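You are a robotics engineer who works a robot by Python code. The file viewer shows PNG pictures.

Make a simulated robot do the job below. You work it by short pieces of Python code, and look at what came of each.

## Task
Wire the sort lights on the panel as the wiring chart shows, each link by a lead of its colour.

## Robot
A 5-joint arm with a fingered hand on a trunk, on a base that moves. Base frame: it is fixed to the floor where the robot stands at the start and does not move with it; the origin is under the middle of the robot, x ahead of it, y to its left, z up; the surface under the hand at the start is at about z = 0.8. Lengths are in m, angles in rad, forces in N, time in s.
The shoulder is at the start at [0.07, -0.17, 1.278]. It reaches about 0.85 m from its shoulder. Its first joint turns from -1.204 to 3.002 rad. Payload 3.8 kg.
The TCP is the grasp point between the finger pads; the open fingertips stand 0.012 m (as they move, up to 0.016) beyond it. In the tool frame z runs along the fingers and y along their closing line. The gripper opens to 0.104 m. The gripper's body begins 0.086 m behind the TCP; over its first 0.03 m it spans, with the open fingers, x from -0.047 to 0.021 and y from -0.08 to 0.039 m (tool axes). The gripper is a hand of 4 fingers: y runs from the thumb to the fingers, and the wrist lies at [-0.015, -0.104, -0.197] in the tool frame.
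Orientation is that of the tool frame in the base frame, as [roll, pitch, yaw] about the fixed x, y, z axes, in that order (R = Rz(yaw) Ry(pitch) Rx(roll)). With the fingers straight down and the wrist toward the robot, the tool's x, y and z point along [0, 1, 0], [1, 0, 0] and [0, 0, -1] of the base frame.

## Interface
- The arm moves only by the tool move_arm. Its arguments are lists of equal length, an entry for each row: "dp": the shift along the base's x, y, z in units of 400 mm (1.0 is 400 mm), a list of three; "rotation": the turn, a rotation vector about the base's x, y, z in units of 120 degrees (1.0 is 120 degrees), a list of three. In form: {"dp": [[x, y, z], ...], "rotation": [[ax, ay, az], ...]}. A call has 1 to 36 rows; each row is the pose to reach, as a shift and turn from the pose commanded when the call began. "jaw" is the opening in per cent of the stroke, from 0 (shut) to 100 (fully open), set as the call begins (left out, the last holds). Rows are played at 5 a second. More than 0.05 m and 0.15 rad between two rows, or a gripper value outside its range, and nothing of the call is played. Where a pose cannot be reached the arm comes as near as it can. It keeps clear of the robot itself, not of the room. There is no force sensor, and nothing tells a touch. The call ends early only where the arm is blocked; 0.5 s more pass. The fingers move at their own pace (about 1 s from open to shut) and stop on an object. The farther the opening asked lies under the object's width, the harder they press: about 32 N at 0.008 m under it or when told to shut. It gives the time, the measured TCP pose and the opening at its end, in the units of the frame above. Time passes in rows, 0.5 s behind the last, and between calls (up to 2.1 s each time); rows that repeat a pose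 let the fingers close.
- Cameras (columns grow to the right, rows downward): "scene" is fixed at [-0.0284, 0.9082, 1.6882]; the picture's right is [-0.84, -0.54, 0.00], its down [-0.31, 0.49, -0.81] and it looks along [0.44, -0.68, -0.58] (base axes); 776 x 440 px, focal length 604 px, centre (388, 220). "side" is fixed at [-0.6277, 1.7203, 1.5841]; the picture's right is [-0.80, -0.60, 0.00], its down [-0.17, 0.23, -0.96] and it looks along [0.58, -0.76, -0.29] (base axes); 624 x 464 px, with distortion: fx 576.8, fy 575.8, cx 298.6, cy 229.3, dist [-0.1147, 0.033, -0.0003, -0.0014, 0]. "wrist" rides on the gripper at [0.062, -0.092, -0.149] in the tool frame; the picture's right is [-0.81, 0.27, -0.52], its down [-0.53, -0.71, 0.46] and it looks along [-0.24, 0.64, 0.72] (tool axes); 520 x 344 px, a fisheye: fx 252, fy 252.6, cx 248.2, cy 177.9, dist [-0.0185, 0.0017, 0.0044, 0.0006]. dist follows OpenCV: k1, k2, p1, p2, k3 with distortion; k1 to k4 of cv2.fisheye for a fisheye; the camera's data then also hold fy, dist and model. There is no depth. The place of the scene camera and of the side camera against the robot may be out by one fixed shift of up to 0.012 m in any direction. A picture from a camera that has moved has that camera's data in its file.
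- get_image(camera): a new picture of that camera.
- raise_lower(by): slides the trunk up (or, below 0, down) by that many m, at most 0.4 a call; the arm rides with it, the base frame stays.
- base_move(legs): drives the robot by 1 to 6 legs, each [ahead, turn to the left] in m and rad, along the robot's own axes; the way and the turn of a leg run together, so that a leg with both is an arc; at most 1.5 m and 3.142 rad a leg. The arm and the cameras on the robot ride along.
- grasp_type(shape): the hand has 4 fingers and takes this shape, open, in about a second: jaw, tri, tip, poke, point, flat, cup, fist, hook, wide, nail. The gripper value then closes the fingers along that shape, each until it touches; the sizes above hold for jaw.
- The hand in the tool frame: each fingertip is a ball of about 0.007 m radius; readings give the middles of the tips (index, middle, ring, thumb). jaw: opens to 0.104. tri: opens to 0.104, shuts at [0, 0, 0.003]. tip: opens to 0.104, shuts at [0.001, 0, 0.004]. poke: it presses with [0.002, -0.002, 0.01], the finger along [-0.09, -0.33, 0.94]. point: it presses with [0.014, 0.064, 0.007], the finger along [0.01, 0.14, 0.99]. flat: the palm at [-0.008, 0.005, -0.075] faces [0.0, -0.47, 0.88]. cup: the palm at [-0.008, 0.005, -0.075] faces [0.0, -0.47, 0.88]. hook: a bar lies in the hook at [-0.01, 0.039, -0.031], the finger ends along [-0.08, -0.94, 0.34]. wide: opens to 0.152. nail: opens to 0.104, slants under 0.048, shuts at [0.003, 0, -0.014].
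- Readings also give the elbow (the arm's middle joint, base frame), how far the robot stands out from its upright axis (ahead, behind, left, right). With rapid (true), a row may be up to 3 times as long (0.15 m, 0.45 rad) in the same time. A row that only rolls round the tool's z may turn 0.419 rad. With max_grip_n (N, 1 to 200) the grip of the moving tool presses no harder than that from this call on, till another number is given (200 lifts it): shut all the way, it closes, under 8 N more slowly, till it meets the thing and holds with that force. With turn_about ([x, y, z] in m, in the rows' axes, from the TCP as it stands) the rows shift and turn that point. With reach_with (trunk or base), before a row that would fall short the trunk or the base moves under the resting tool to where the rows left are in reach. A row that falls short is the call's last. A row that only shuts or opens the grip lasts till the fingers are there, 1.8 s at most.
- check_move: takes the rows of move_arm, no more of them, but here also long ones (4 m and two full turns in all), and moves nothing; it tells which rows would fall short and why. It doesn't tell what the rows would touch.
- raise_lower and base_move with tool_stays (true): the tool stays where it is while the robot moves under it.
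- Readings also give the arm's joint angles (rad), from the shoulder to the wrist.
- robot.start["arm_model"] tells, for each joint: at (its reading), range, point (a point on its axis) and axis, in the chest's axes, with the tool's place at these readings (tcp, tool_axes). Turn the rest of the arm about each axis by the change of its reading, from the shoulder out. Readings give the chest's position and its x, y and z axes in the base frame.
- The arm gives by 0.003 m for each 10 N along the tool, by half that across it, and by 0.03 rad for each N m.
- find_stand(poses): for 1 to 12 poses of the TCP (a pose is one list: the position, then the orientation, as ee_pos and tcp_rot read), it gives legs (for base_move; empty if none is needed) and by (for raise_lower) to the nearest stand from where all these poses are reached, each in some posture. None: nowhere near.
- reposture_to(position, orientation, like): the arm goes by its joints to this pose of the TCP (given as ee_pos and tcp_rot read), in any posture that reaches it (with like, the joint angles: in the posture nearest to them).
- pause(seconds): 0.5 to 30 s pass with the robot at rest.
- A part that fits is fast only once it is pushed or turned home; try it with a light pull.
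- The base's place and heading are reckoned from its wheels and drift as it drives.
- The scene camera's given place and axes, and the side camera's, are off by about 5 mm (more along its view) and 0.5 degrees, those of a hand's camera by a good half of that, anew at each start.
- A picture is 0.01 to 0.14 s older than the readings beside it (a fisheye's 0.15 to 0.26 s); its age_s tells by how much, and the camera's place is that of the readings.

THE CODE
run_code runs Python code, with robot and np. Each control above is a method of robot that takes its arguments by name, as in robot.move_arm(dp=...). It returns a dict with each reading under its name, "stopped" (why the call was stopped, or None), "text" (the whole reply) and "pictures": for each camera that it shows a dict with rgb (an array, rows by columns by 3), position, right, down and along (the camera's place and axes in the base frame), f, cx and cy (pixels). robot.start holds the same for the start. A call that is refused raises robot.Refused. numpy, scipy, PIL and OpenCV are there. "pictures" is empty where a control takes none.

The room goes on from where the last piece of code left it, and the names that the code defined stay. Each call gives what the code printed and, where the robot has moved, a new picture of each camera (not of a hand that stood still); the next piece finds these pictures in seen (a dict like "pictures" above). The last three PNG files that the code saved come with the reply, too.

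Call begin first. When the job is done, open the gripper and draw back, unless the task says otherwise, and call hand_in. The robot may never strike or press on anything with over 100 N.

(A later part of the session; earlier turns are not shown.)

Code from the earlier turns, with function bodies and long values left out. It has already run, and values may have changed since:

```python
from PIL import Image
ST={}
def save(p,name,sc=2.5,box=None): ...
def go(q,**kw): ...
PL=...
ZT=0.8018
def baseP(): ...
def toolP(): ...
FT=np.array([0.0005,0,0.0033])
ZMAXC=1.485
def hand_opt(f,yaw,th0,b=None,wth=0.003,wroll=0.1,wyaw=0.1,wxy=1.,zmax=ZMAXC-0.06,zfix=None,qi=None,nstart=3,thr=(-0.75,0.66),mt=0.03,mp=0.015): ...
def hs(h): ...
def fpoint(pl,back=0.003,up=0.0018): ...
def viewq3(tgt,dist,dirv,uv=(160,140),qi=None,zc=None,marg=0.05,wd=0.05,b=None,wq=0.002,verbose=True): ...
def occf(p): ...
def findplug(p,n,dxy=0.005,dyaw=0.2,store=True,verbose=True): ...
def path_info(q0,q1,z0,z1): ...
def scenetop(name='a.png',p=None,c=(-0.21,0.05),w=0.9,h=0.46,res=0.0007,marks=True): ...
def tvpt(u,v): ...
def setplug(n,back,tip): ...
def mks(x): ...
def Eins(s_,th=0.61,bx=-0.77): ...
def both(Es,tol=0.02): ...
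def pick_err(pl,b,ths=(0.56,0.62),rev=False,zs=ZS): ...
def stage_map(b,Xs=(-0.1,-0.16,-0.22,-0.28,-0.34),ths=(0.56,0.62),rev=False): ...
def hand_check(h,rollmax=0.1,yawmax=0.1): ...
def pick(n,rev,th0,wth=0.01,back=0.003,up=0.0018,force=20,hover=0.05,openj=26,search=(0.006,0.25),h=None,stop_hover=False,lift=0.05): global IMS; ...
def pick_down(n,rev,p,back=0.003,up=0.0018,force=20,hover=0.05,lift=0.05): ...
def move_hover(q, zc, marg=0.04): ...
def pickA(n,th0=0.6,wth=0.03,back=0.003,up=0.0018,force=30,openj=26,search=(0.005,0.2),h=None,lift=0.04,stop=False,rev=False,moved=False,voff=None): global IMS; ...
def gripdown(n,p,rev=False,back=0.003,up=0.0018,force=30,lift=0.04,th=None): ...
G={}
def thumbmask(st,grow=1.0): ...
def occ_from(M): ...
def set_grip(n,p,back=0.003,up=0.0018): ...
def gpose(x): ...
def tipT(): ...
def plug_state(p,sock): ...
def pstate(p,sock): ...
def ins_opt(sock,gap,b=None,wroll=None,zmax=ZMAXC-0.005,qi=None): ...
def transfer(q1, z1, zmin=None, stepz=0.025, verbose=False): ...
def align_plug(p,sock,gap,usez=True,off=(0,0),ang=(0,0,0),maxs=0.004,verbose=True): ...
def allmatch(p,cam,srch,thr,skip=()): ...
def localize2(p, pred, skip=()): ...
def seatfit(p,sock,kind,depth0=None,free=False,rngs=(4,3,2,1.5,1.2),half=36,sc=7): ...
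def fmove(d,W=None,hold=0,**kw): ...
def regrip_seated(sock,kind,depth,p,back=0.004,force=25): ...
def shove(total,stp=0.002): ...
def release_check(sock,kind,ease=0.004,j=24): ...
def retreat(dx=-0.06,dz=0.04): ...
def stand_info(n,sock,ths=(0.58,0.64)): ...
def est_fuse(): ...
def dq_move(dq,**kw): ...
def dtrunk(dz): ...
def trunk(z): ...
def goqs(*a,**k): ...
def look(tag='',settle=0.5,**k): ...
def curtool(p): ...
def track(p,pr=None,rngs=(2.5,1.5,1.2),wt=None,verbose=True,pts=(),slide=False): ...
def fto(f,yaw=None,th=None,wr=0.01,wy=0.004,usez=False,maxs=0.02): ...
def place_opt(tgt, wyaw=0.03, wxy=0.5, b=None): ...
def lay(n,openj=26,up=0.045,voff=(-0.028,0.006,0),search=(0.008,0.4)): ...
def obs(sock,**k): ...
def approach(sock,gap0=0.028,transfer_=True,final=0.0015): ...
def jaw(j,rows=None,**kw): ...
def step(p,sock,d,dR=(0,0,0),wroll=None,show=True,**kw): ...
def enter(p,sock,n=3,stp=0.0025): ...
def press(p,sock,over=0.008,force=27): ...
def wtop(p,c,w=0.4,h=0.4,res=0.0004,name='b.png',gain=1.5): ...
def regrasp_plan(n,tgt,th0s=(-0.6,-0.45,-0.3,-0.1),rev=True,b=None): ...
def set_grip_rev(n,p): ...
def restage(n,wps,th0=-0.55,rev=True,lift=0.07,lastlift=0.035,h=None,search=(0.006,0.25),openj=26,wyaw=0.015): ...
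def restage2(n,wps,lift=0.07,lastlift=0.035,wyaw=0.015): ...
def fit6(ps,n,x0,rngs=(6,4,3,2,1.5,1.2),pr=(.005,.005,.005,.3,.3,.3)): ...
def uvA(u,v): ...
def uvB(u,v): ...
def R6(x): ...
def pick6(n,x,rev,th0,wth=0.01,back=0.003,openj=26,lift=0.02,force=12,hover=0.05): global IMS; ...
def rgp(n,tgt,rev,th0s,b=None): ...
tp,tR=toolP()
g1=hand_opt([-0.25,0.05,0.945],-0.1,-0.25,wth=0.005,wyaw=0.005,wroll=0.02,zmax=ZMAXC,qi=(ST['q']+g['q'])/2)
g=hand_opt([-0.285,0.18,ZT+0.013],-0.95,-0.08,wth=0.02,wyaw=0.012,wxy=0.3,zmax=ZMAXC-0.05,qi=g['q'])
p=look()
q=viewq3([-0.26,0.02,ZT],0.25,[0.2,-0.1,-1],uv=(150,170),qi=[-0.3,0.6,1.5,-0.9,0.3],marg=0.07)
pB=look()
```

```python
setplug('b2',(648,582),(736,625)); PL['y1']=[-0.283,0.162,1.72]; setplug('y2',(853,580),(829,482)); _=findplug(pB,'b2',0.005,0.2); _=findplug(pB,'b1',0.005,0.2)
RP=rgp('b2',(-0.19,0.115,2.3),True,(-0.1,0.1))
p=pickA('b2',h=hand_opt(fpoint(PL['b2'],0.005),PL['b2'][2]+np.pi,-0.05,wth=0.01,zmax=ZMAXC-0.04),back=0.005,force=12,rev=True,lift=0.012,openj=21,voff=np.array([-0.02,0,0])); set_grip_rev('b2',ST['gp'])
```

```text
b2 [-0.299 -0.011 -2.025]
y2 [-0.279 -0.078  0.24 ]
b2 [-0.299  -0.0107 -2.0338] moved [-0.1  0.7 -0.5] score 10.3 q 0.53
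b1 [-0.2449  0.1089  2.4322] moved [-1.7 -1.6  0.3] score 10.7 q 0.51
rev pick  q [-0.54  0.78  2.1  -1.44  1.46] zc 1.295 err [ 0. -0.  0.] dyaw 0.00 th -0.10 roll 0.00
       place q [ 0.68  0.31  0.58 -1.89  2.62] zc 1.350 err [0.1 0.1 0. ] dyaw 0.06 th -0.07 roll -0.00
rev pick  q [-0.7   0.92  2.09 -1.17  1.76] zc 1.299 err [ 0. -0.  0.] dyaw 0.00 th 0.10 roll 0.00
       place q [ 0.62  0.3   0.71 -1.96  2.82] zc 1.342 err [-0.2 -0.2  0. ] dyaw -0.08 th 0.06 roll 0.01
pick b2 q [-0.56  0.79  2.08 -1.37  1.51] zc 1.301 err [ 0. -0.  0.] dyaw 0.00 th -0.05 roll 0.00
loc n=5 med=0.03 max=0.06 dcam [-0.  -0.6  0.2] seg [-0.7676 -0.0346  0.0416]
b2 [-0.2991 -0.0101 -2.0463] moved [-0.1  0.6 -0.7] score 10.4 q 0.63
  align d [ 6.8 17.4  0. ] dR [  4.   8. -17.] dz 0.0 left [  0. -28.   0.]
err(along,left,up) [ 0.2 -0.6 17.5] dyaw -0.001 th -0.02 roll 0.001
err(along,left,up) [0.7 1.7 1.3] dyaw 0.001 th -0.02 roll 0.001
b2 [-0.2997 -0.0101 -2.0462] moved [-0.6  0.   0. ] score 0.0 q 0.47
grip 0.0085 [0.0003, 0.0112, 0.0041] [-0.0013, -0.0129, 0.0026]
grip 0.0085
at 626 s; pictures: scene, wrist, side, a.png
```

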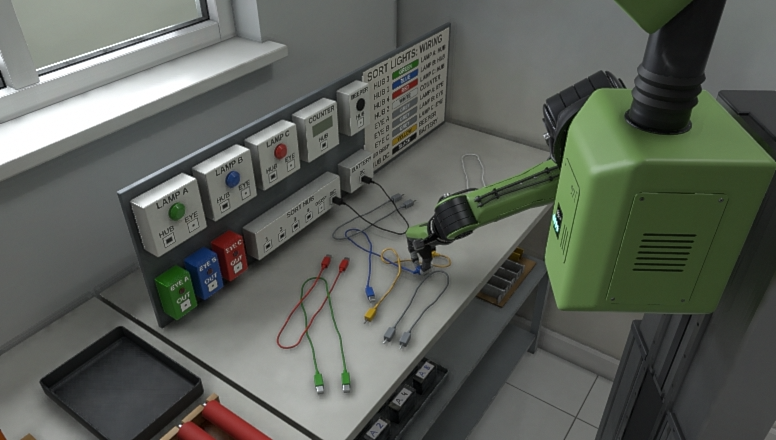

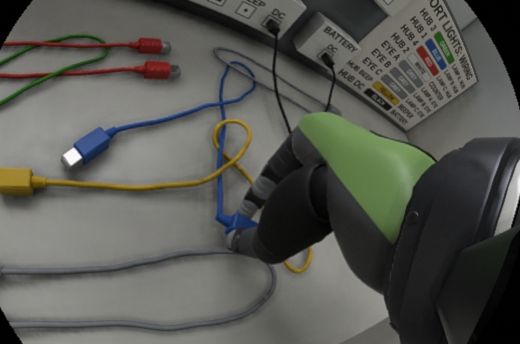

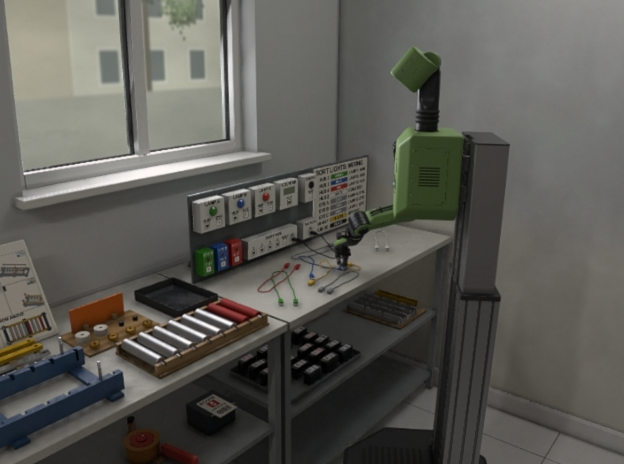

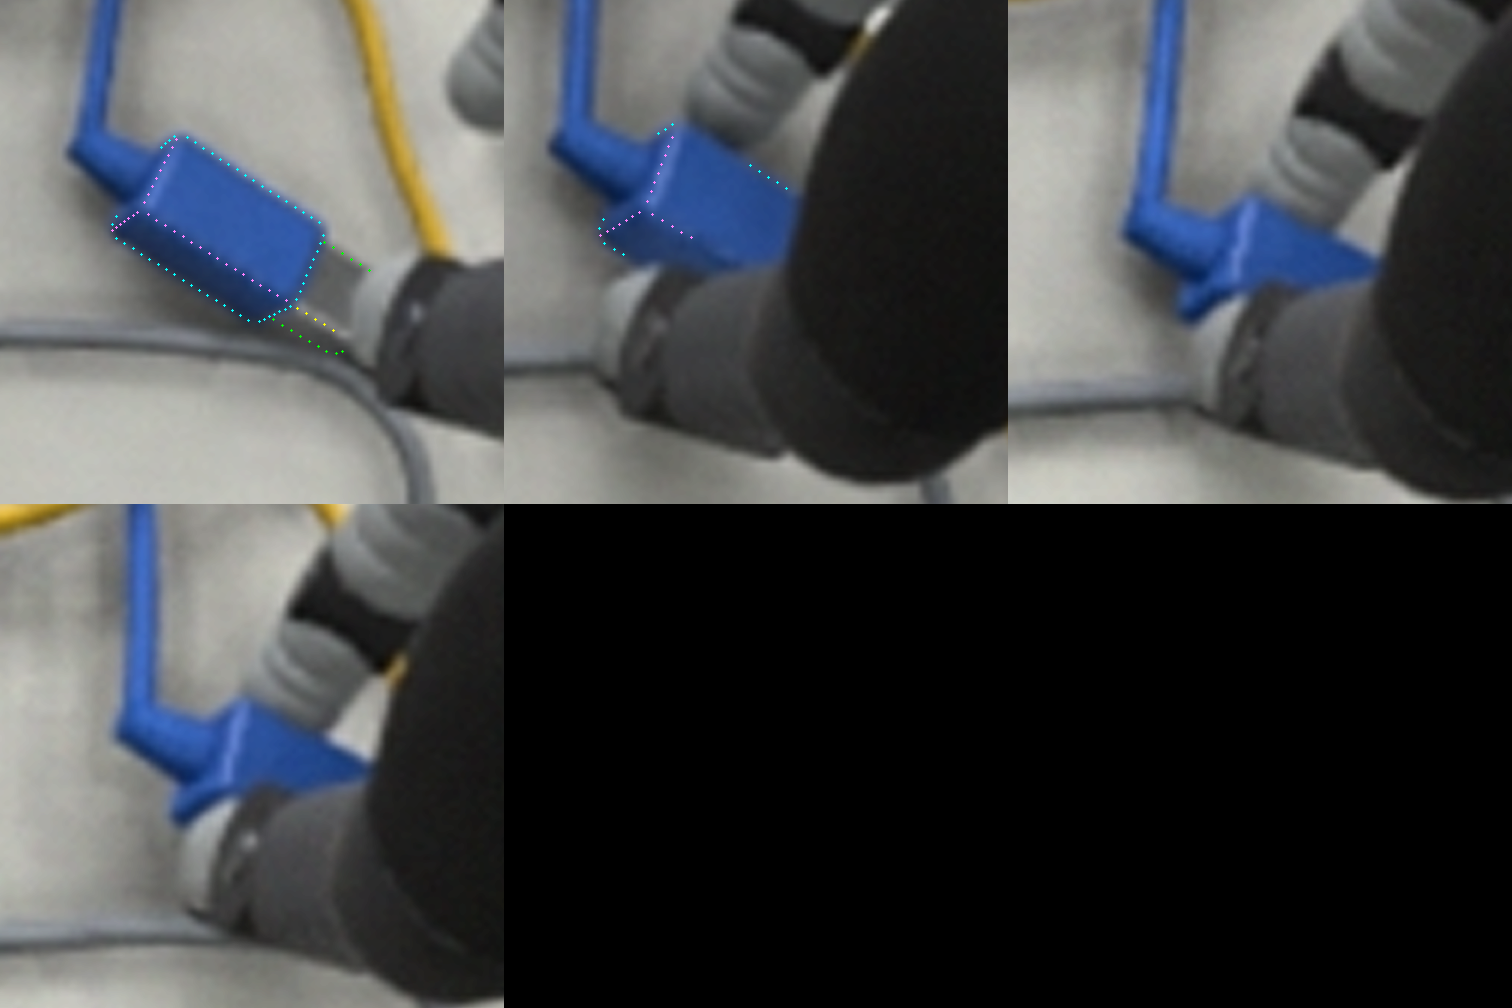

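```python
dtrunk(0.014); fto([-0.285,-0.06,0.836],wr=0.02,wy=0.005); fto([-0.245,-0.12,0.838],wr=0.02,wy=0.005); p=look(verbose=False)
save(np.clip(p['rgb']*1.4,0,255).astype(np.uint8),'a.png',3.5,(0,40,300,320))
```

```text
at [-0.284 -0.058  0.835] [ 1.21 -0.01 -0.04] q [-0.81  1.09  2.01 -1.06  1.8 ]
at [-0.247 -0.122  0.839] [ 1.24 -0.01 -0.02] q [-1.02  1.41  1.82 -0.77  2.16]
at 631 s; pictures: scene, wrist, side, a.png
```

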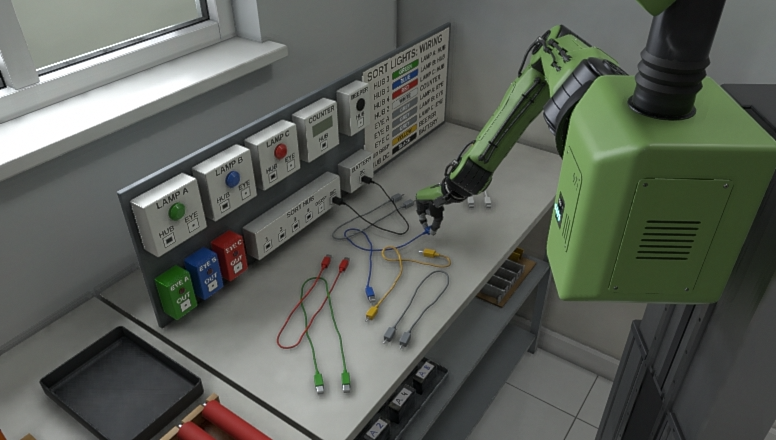

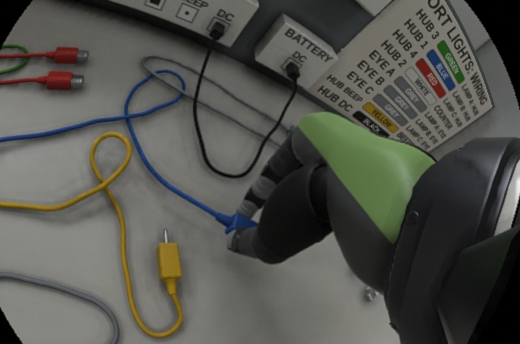

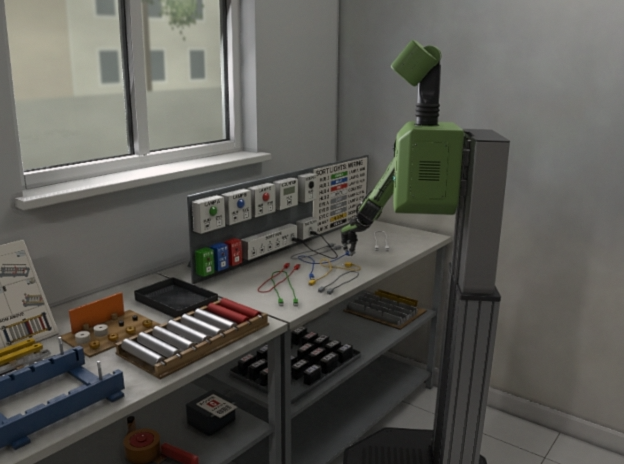

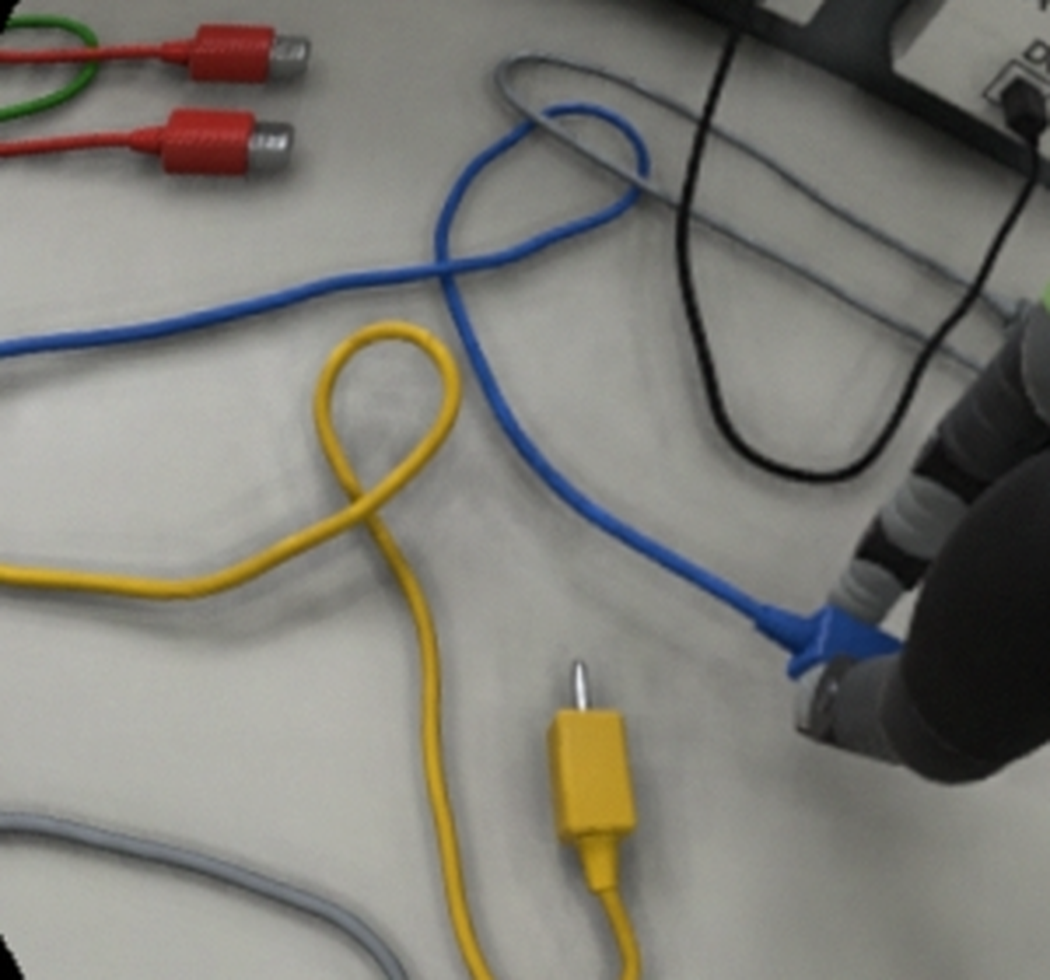

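```python
import inspect
print(baseP(), toolP()[0] if isinstance(toolP(),tuple) else toolP())
print({k:np.round(v,3) for k,v in PL.items()})
print(G)
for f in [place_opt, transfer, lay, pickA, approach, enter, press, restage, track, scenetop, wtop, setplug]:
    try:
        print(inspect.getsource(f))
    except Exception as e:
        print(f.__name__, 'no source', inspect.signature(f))
scenetop()
```

```text
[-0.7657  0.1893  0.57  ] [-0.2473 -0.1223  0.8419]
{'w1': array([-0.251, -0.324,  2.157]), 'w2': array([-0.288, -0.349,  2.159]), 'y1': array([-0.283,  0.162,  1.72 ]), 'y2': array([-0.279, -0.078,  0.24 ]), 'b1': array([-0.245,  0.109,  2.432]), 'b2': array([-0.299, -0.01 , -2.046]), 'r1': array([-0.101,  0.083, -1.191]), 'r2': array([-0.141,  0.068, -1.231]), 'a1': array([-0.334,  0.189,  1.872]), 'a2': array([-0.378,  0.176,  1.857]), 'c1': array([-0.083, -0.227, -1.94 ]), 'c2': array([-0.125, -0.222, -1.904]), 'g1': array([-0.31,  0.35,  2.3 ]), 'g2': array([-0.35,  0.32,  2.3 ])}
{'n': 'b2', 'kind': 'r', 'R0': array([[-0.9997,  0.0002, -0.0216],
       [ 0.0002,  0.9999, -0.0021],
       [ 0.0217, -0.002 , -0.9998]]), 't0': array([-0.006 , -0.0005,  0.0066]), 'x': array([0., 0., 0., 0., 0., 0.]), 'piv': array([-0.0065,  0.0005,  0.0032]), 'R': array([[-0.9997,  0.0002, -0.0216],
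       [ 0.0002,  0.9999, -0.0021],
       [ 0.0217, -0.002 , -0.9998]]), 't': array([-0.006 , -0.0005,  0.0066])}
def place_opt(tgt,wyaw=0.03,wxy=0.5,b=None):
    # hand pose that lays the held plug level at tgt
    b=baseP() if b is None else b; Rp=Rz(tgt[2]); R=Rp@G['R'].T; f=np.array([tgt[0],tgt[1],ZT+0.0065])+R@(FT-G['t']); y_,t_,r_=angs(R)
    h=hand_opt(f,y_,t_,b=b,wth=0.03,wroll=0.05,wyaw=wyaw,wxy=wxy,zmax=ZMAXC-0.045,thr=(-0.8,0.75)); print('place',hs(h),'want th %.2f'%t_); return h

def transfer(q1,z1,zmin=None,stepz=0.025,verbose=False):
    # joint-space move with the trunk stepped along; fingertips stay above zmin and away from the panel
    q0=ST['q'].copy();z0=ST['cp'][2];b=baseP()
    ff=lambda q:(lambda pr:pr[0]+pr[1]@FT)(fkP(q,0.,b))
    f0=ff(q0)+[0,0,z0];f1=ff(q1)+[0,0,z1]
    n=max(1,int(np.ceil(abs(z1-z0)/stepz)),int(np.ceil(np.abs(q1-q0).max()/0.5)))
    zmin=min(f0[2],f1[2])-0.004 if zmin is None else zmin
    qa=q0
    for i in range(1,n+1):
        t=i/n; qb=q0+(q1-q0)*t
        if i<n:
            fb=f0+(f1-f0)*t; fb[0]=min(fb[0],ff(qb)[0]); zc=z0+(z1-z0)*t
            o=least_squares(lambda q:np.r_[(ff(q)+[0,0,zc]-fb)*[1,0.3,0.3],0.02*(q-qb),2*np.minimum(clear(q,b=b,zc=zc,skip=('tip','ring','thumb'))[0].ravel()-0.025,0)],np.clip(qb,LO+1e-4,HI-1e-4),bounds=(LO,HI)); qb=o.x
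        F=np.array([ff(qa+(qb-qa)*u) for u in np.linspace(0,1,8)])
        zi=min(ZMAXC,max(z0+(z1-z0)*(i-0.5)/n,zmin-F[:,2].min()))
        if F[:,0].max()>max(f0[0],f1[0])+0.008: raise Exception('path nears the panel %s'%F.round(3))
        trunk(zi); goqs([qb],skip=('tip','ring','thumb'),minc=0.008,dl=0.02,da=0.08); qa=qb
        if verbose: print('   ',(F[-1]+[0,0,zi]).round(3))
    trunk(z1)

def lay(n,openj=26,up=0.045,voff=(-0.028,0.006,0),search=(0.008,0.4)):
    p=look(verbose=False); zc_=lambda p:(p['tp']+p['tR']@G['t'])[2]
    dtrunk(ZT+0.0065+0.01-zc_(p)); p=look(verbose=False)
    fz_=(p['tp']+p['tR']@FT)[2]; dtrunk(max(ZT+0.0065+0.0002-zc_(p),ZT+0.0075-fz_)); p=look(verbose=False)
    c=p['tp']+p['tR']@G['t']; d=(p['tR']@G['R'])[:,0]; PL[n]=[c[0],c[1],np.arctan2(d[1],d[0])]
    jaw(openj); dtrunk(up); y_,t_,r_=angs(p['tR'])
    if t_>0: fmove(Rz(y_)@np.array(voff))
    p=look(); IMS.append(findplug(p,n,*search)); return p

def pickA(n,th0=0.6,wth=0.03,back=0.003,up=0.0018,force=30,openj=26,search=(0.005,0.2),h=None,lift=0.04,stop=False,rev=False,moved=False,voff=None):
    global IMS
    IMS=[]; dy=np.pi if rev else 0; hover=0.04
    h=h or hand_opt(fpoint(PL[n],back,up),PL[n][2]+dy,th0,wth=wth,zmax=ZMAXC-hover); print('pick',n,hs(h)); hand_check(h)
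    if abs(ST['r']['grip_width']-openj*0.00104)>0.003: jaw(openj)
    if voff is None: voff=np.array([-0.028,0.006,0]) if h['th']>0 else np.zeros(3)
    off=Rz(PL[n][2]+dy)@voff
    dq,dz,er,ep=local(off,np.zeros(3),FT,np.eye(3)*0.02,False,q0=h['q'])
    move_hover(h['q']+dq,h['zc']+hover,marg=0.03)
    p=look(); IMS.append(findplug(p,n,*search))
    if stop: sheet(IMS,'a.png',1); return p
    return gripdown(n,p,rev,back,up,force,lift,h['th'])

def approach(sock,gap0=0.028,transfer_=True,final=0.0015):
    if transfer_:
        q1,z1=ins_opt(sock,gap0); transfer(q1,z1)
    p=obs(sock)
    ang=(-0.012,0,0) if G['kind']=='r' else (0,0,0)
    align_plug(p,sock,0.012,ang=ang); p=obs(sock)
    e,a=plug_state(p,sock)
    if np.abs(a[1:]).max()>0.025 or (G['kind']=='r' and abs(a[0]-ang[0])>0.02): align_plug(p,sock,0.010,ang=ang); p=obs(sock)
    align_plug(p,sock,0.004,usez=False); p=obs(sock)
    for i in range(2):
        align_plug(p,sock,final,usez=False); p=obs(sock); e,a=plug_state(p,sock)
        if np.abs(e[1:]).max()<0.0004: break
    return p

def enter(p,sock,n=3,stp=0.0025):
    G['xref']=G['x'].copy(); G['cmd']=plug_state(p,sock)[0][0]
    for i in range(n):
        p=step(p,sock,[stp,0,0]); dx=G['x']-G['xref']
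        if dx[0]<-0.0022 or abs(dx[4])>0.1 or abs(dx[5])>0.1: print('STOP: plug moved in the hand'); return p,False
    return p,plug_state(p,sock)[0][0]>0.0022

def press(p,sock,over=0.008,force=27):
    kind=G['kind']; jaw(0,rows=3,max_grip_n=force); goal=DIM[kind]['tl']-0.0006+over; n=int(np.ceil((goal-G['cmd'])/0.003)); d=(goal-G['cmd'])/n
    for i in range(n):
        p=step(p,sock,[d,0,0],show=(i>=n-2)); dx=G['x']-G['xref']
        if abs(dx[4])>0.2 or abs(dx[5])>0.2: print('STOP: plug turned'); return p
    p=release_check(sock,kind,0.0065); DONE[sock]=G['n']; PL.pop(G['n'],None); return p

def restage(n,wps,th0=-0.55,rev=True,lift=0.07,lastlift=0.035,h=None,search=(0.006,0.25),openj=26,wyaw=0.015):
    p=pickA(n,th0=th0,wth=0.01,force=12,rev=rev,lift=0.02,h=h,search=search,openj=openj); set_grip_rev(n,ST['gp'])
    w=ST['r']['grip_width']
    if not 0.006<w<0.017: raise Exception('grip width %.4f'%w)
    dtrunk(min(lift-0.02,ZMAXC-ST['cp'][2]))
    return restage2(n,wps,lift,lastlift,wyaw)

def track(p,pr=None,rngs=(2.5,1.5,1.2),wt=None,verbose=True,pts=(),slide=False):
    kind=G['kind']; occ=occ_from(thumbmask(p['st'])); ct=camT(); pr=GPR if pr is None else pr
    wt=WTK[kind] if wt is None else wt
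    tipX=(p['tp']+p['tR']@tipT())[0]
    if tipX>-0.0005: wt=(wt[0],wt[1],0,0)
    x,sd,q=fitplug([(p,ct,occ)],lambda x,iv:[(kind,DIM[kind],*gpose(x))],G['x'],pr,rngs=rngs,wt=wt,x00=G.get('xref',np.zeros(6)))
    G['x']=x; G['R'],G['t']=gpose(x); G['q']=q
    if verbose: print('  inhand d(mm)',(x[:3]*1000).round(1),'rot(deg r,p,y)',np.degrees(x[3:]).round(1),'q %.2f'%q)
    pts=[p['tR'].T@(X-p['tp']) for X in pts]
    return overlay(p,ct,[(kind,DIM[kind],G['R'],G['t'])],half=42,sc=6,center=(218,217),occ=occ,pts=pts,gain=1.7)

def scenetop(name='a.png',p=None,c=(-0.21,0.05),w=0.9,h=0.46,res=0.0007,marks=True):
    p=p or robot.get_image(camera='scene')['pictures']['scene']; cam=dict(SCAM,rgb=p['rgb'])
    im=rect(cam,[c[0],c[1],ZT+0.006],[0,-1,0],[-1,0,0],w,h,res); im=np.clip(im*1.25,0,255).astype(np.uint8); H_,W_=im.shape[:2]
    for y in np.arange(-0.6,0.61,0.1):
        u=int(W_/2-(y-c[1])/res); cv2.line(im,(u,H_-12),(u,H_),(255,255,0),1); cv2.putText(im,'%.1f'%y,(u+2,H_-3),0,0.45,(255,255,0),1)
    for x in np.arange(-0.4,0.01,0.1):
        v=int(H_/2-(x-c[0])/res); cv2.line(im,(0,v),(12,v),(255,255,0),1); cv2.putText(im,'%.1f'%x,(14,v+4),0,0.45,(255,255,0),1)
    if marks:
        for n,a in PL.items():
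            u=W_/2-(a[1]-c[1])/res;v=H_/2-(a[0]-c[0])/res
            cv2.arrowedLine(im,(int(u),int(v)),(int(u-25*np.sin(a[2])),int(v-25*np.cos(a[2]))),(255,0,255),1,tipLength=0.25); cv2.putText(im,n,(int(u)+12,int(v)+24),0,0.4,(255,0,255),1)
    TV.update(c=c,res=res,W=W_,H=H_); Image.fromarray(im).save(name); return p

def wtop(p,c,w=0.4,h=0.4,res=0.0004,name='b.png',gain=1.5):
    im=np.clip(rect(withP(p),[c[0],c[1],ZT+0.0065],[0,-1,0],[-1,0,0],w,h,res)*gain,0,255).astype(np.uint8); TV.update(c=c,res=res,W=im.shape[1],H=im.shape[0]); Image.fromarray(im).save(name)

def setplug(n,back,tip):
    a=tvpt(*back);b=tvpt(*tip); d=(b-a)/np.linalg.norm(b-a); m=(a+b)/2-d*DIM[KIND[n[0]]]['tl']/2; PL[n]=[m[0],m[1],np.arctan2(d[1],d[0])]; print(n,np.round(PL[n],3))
at 631 s; pictures: a.png
```

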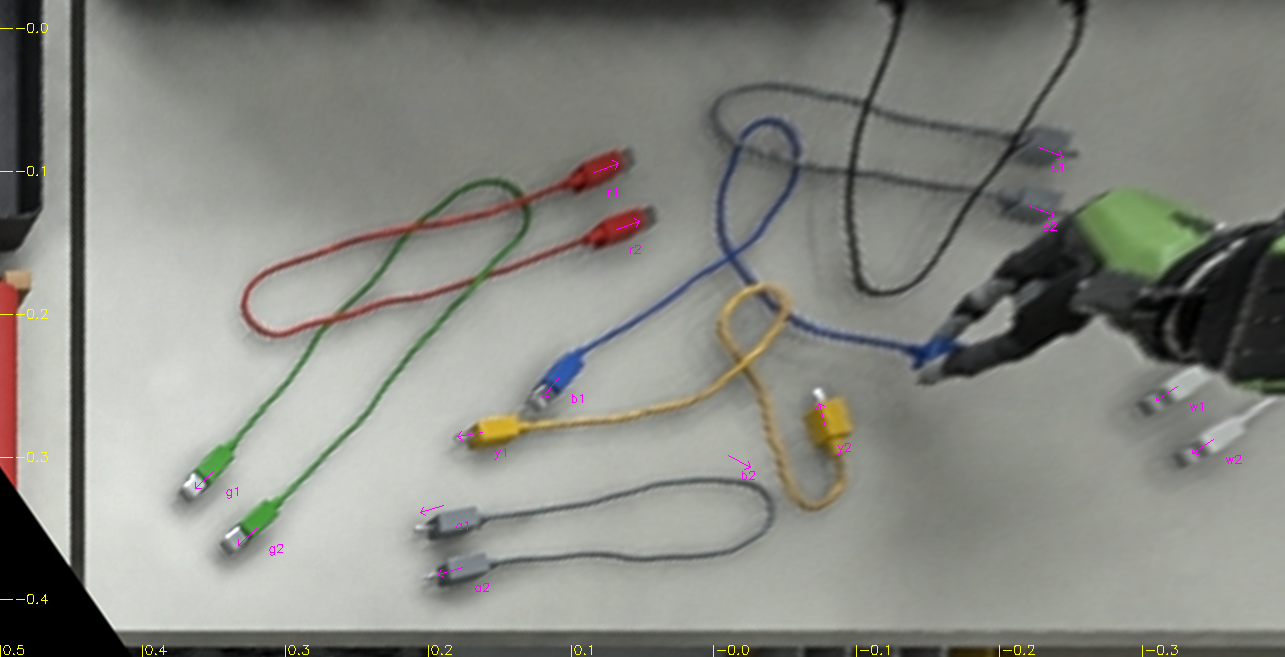

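```python
ps=robot.get_image(camera='scene')['pictures']['scene']; pw=robot.get_image(camera='wrist')['pictures']['wrist']; pd=robot.get_image(camera='side')['pictures']['side']
Image.fromarray(ps['rgb']).resize((776*2,440*2),Image.BICUBIC).save('a.png')
Image.fromarray(pw['rgb']).resize((520*2,344*2),Image.BICUBIC).save('b.png')
Image.fromarray(pd['rgb']).resize((624*2,464*2),Image.BICUBIC).save('c.png')
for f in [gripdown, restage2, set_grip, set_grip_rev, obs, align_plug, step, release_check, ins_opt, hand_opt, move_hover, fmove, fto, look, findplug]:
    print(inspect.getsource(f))
```

```text
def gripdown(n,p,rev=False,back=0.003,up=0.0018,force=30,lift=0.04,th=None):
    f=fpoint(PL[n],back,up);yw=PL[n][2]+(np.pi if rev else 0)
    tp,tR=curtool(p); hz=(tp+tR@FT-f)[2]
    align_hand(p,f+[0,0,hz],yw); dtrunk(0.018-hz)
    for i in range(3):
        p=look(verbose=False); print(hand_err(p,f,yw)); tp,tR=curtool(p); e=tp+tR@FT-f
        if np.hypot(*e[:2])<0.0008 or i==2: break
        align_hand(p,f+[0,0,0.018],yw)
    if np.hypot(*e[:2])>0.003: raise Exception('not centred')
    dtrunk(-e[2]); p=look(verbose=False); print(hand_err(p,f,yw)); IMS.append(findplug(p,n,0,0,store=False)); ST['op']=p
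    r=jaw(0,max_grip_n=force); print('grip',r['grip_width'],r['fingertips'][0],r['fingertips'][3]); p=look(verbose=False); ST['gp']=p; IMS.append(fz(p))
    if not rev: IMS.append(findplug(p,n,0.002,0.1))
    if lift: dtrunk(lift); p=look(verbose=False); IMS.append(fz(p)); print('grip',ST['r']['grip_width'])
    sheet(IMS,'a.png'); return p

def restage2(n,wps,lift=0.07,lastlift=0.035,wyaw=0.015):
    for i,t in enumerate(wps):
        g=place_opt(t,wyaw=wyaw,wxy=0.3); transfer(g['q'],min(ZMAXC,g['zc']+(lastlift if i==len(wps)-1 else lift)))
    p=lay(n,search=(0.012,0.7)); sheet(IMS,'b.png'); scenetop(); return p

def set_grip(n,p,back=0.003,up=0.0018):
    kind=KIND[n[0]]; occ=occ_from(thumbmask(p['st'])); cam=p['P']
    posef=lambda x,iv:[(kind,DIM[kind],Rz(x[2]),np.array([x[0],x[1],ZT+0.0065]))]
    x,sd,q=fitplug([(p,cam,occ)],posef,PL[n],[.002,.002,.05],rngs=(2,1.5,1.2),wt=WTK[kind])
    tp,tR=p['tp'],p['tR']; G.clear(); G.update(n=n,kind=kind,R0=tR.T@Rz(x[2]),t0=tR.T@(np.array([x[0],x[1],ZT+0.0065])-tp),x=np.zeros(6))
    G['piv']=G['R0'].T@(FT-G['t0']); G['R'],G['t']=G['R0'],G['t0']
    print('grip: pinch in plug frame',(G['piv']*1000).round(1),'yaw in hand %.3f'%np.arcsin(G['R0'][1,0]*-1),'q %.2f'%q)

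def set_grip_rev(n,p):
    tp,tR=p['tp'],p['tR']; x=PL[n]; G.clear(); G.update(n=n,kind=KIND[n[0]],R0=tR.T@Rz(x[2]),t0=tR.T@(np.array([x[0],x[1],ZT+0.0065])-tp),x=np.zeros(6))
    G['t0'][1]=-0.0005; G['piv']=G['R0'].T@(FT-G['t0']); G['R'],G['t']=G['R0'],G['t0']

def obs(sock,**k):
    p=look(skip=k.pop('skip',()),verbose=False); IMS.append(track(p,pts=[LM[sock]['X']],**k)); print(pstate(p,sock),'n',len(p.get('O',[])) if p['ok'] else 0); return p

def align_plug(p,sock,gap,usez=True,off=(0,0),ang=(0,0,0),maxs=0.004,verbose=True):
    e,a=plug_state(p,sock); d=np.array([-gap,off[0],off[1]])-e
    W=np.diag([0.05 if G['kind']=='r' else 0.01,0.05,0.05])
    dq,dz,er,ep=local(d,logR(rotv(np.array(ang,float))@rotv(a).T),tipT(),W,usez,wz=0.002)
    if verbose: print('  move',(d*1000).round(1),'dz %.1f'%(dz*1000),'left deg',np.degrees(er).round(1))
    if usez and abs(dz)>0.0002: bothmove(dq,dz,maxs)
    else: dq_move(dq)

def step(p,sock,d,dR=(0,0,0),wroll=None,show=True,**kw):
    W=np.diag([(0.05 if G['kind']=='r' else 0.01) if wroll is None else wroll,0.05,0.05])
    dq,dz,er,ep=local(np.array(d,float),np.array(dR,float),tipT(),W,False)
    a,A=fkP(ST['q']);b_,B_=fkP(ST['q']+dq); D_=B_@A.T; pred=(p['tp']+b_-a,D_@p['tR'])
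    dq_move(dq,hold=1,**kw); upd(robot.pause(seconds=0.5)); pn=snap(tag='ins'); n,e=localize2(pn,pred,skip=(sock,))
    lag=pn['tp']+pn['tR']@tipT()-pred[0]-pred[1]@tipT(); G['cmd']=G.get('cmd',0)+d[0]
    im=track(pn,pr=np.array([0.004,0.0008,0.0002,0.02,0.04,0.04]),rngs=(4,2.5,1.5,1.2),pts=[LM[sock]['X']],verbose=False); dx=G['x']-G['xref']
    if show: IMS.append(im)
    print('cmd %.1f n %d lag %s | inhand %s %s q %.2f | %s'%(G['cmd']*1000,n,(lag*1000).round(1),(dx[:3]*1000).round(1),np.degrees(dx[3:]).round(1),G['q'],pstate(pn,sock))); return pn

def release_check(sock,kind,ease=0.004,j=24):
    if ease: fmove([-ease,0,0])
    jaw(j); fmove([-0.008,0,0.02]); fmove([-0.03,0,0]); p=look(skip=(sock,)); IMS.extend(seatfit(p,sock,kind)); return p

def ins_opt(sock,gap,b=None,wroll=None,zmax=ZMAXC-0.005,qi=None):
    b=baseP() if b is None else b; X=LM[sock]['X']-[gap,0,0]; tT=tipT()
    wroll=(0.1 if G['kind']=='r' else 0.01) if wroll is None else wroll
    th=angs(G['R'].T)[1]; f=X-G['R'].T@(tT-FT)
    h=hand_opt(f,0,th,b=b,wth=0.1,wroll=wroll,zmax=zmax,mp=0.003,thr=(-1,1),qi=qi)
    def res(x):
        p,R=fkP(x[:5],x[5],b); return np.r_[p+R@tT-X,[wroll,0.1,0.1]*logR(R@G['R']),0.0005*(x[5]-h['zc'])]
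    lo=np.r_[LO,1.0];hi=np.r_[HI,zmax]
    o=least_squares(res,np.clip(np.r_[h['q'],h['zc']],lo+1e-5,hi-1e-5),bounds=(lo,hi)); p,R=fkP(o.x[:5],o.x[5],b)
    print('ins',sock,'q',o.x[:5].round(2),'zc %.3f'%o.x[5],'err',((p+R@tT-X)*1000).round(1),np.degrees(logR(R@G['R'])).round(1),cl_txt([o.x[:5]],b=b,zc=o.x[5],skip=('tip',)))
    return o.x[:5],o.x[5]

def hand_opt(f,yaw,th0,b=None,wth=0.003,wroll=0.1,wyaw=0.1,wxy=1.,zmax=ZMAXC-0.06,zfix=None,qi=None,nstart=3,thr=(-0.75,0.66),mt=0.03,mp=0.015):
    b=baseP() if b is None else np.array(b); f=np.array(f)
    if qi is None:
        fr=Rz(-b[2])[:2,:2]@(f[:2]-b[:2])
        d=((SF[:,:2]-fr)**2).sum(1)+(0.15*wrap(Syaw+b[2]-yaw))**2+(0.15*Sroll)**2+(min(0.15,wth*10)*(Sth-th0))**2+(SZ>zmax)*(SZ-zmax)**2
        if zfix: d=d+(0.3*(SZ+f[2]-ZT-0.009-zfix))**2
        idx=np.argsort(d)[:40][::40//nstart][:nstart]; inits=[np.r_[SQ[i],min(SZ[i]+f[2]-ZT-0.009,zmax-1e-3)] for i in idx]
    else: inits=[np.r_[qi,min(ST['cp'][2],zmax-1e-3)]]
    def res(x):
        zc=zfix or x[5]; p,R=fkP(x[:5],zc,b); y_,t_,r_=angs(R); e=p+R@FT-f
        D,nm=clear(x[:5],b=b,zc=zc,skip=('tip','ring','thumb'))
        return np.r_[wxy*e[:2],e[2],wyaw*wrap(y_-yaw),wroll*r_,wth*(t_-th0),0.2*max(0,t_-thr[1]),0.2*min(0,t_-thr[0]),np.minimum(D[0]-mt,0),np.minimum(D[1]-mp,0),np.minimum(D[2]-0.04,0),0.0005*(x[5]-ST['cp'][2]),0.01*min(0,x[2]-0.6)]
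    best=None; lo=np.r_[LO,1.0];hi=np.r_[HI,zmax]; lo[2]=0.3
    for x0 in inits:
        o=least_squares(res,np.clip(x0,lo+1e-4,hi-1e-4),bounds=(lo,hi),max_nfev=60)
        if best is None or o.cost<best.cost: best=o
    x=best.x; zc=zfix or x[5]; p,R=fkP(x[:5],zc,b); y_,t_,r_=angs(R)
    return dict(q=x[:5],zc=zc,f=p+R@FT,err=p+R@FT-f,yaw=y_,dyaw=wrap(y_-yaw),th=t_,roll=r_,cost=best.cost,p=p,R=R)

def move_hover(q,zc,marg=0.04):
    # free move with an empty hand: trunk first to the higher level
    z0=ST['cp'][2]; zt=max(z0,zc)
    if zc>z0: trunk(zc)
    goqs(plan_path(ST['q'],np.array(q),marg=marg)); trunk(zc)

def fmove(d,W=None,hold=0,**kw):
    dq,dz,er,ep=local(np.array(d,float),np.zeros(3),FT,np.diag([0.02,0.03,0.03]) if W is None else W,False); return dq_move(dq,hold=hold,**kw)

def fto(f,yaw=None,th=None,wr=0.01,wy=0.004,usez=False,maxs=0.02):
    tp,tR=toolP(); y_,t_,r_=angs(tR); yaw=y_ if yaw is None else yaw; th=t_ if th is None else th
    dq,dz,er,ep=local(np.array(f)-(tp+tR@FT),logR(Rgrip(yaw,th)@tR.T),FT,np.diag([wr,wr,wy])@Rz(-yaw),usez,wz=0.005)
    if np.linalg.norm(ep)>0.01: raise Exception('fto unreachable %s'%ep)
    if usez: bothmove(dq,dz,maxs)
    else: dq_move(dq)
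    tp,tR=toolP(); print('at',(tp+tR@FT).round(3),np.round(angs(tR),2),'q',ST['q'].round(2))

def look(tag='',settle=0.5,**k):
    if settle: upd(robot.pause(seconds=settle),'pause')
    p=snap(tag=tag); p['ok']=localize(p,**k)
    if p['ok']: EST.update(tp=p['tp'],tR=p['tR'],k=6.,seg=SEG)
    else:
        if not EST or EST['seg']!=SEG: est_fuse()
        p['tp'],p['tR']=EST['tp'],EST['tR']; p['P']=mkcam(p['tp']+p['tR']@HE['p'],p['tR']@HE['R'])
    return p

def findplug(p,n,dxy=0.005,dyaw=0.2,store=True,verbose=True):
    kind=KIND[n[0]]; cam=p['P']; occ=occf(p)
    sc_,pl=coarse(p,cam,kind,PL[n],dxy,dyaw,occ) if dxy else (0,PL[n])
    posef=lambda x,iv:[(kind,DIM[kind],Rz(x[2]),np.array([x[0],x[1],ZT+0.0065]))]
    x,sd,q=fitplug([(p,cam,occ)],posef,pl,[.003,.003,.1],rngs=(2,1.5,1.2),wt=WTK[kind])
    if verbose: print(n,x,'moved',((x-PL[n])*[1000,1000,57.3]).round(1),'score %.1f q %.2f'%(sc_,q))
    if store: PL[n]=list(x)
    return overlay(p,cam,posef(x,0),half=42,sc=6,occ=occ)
at 631 s; pictures: a.png, b.png, c.png
```

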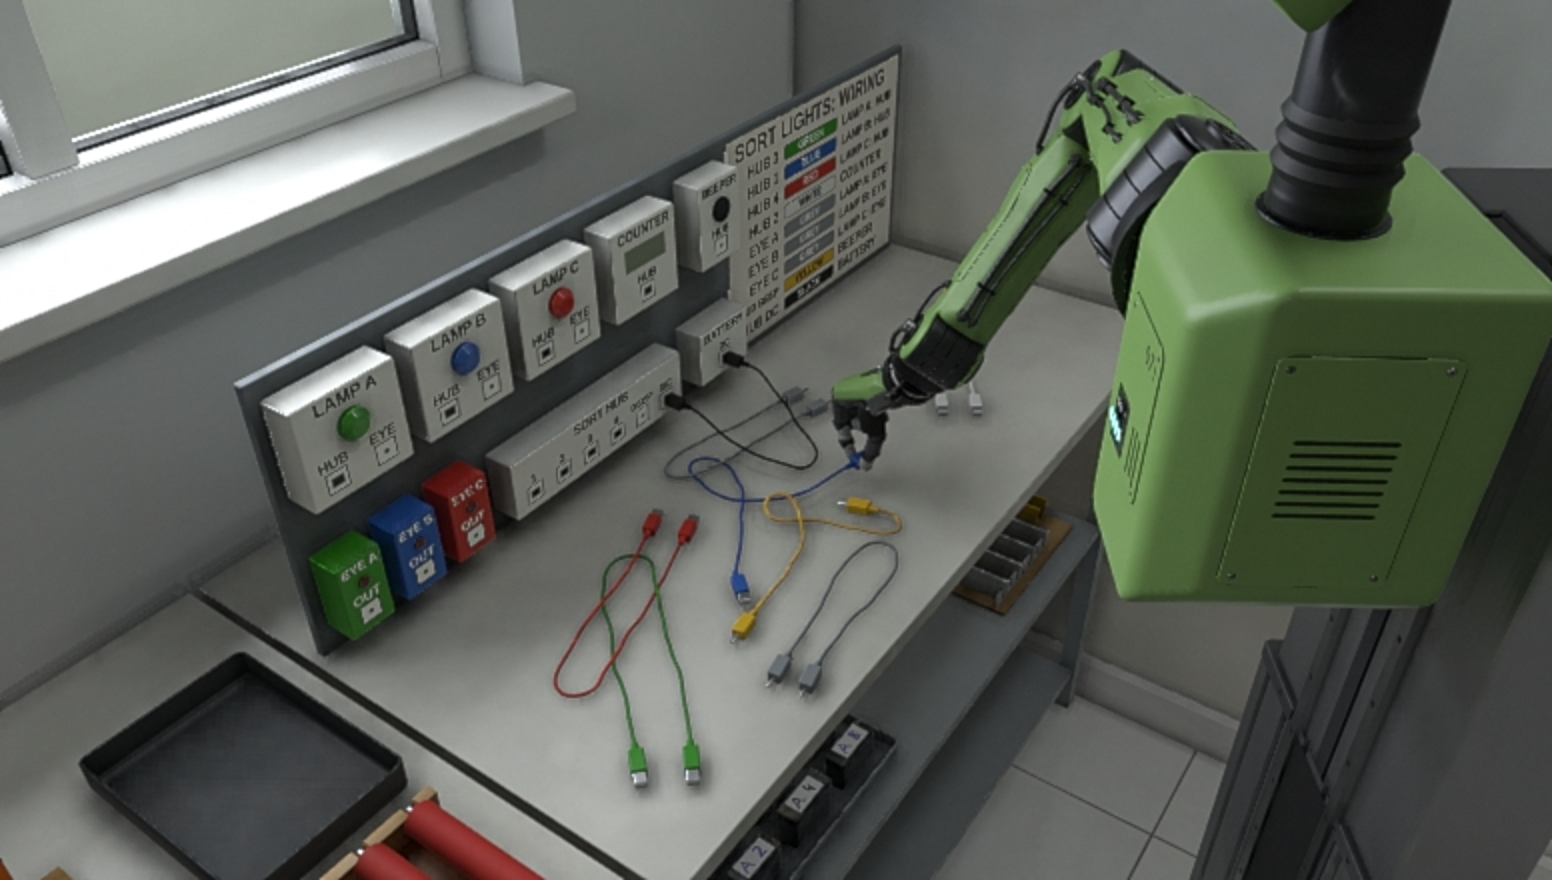

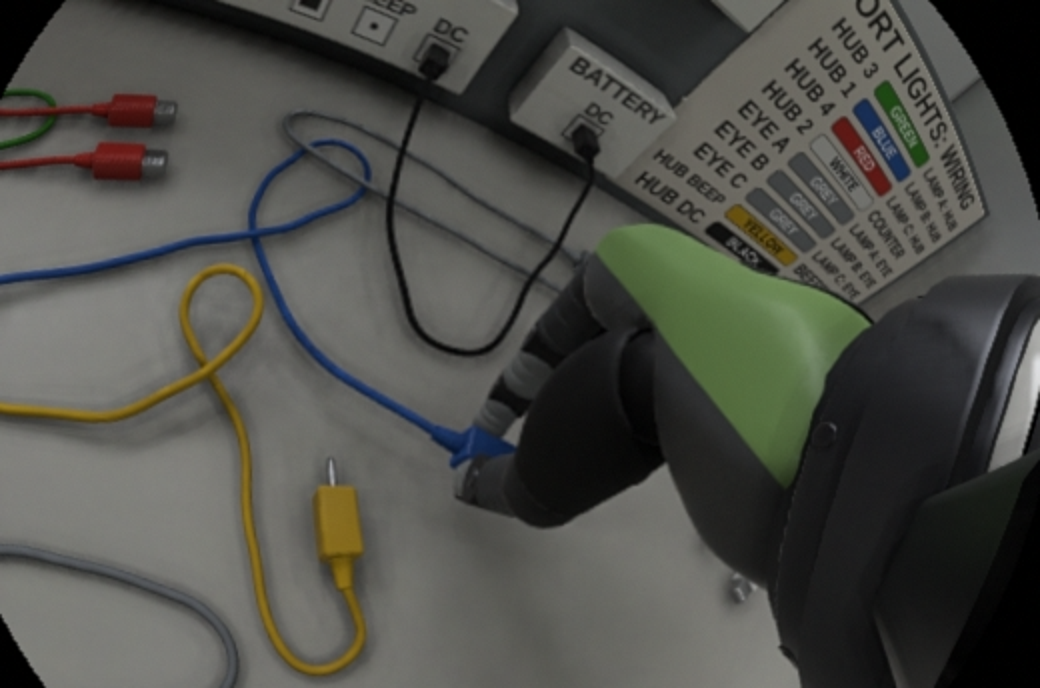

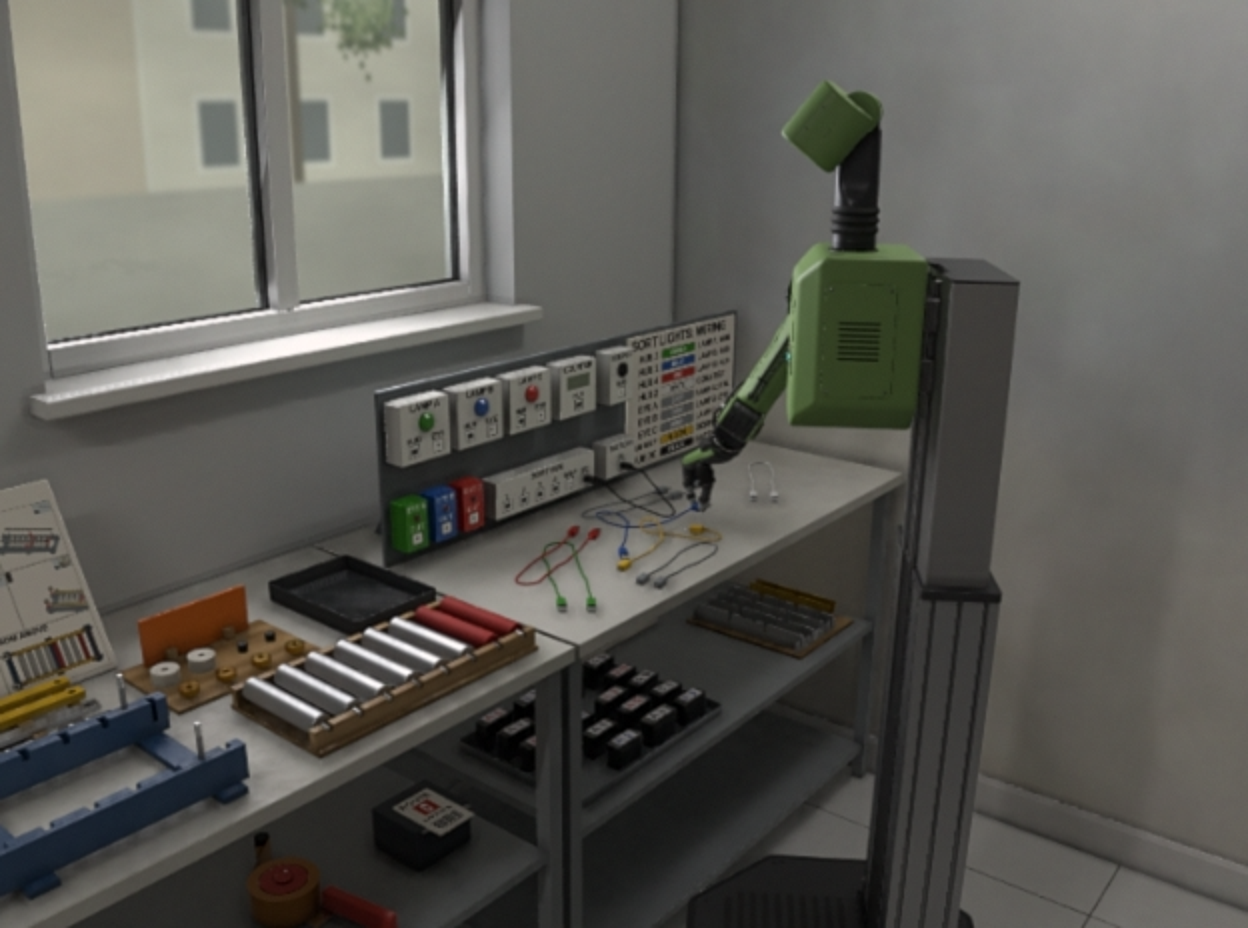

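```python
IMS=[]
dtrunk(0.07)
g=place_opt((-0.19,0.115,2.3),wyaw=0.012,wxy=0.3)
transfer(g['q'],min(ZMAXC,g['zc']+0.085),verbose=True)
p=look(); 
scenetop(); Image.fromarray(p['rgb']).resize((1040,688),Image.BICUBIC).save('b.png')
print(ST['r']['grip_width'])
```

```text
place q [ 0.67  0.31  0.6  -1.89  2.69] zc 1.353 err [0. 0. 0.] dyaw 0.01 th -0.02 roll -0.00 want th -0.02
    [-0.232 -0.066  0.899]
    [-0.216 -0.009  0.892]
    [-0.201  0.05   0.901]
    [-0.186  0.11   0.896]
localize: too few 0
0.0084
at 645 s; pictures: scene, wrist, side, a.png, b.png
```

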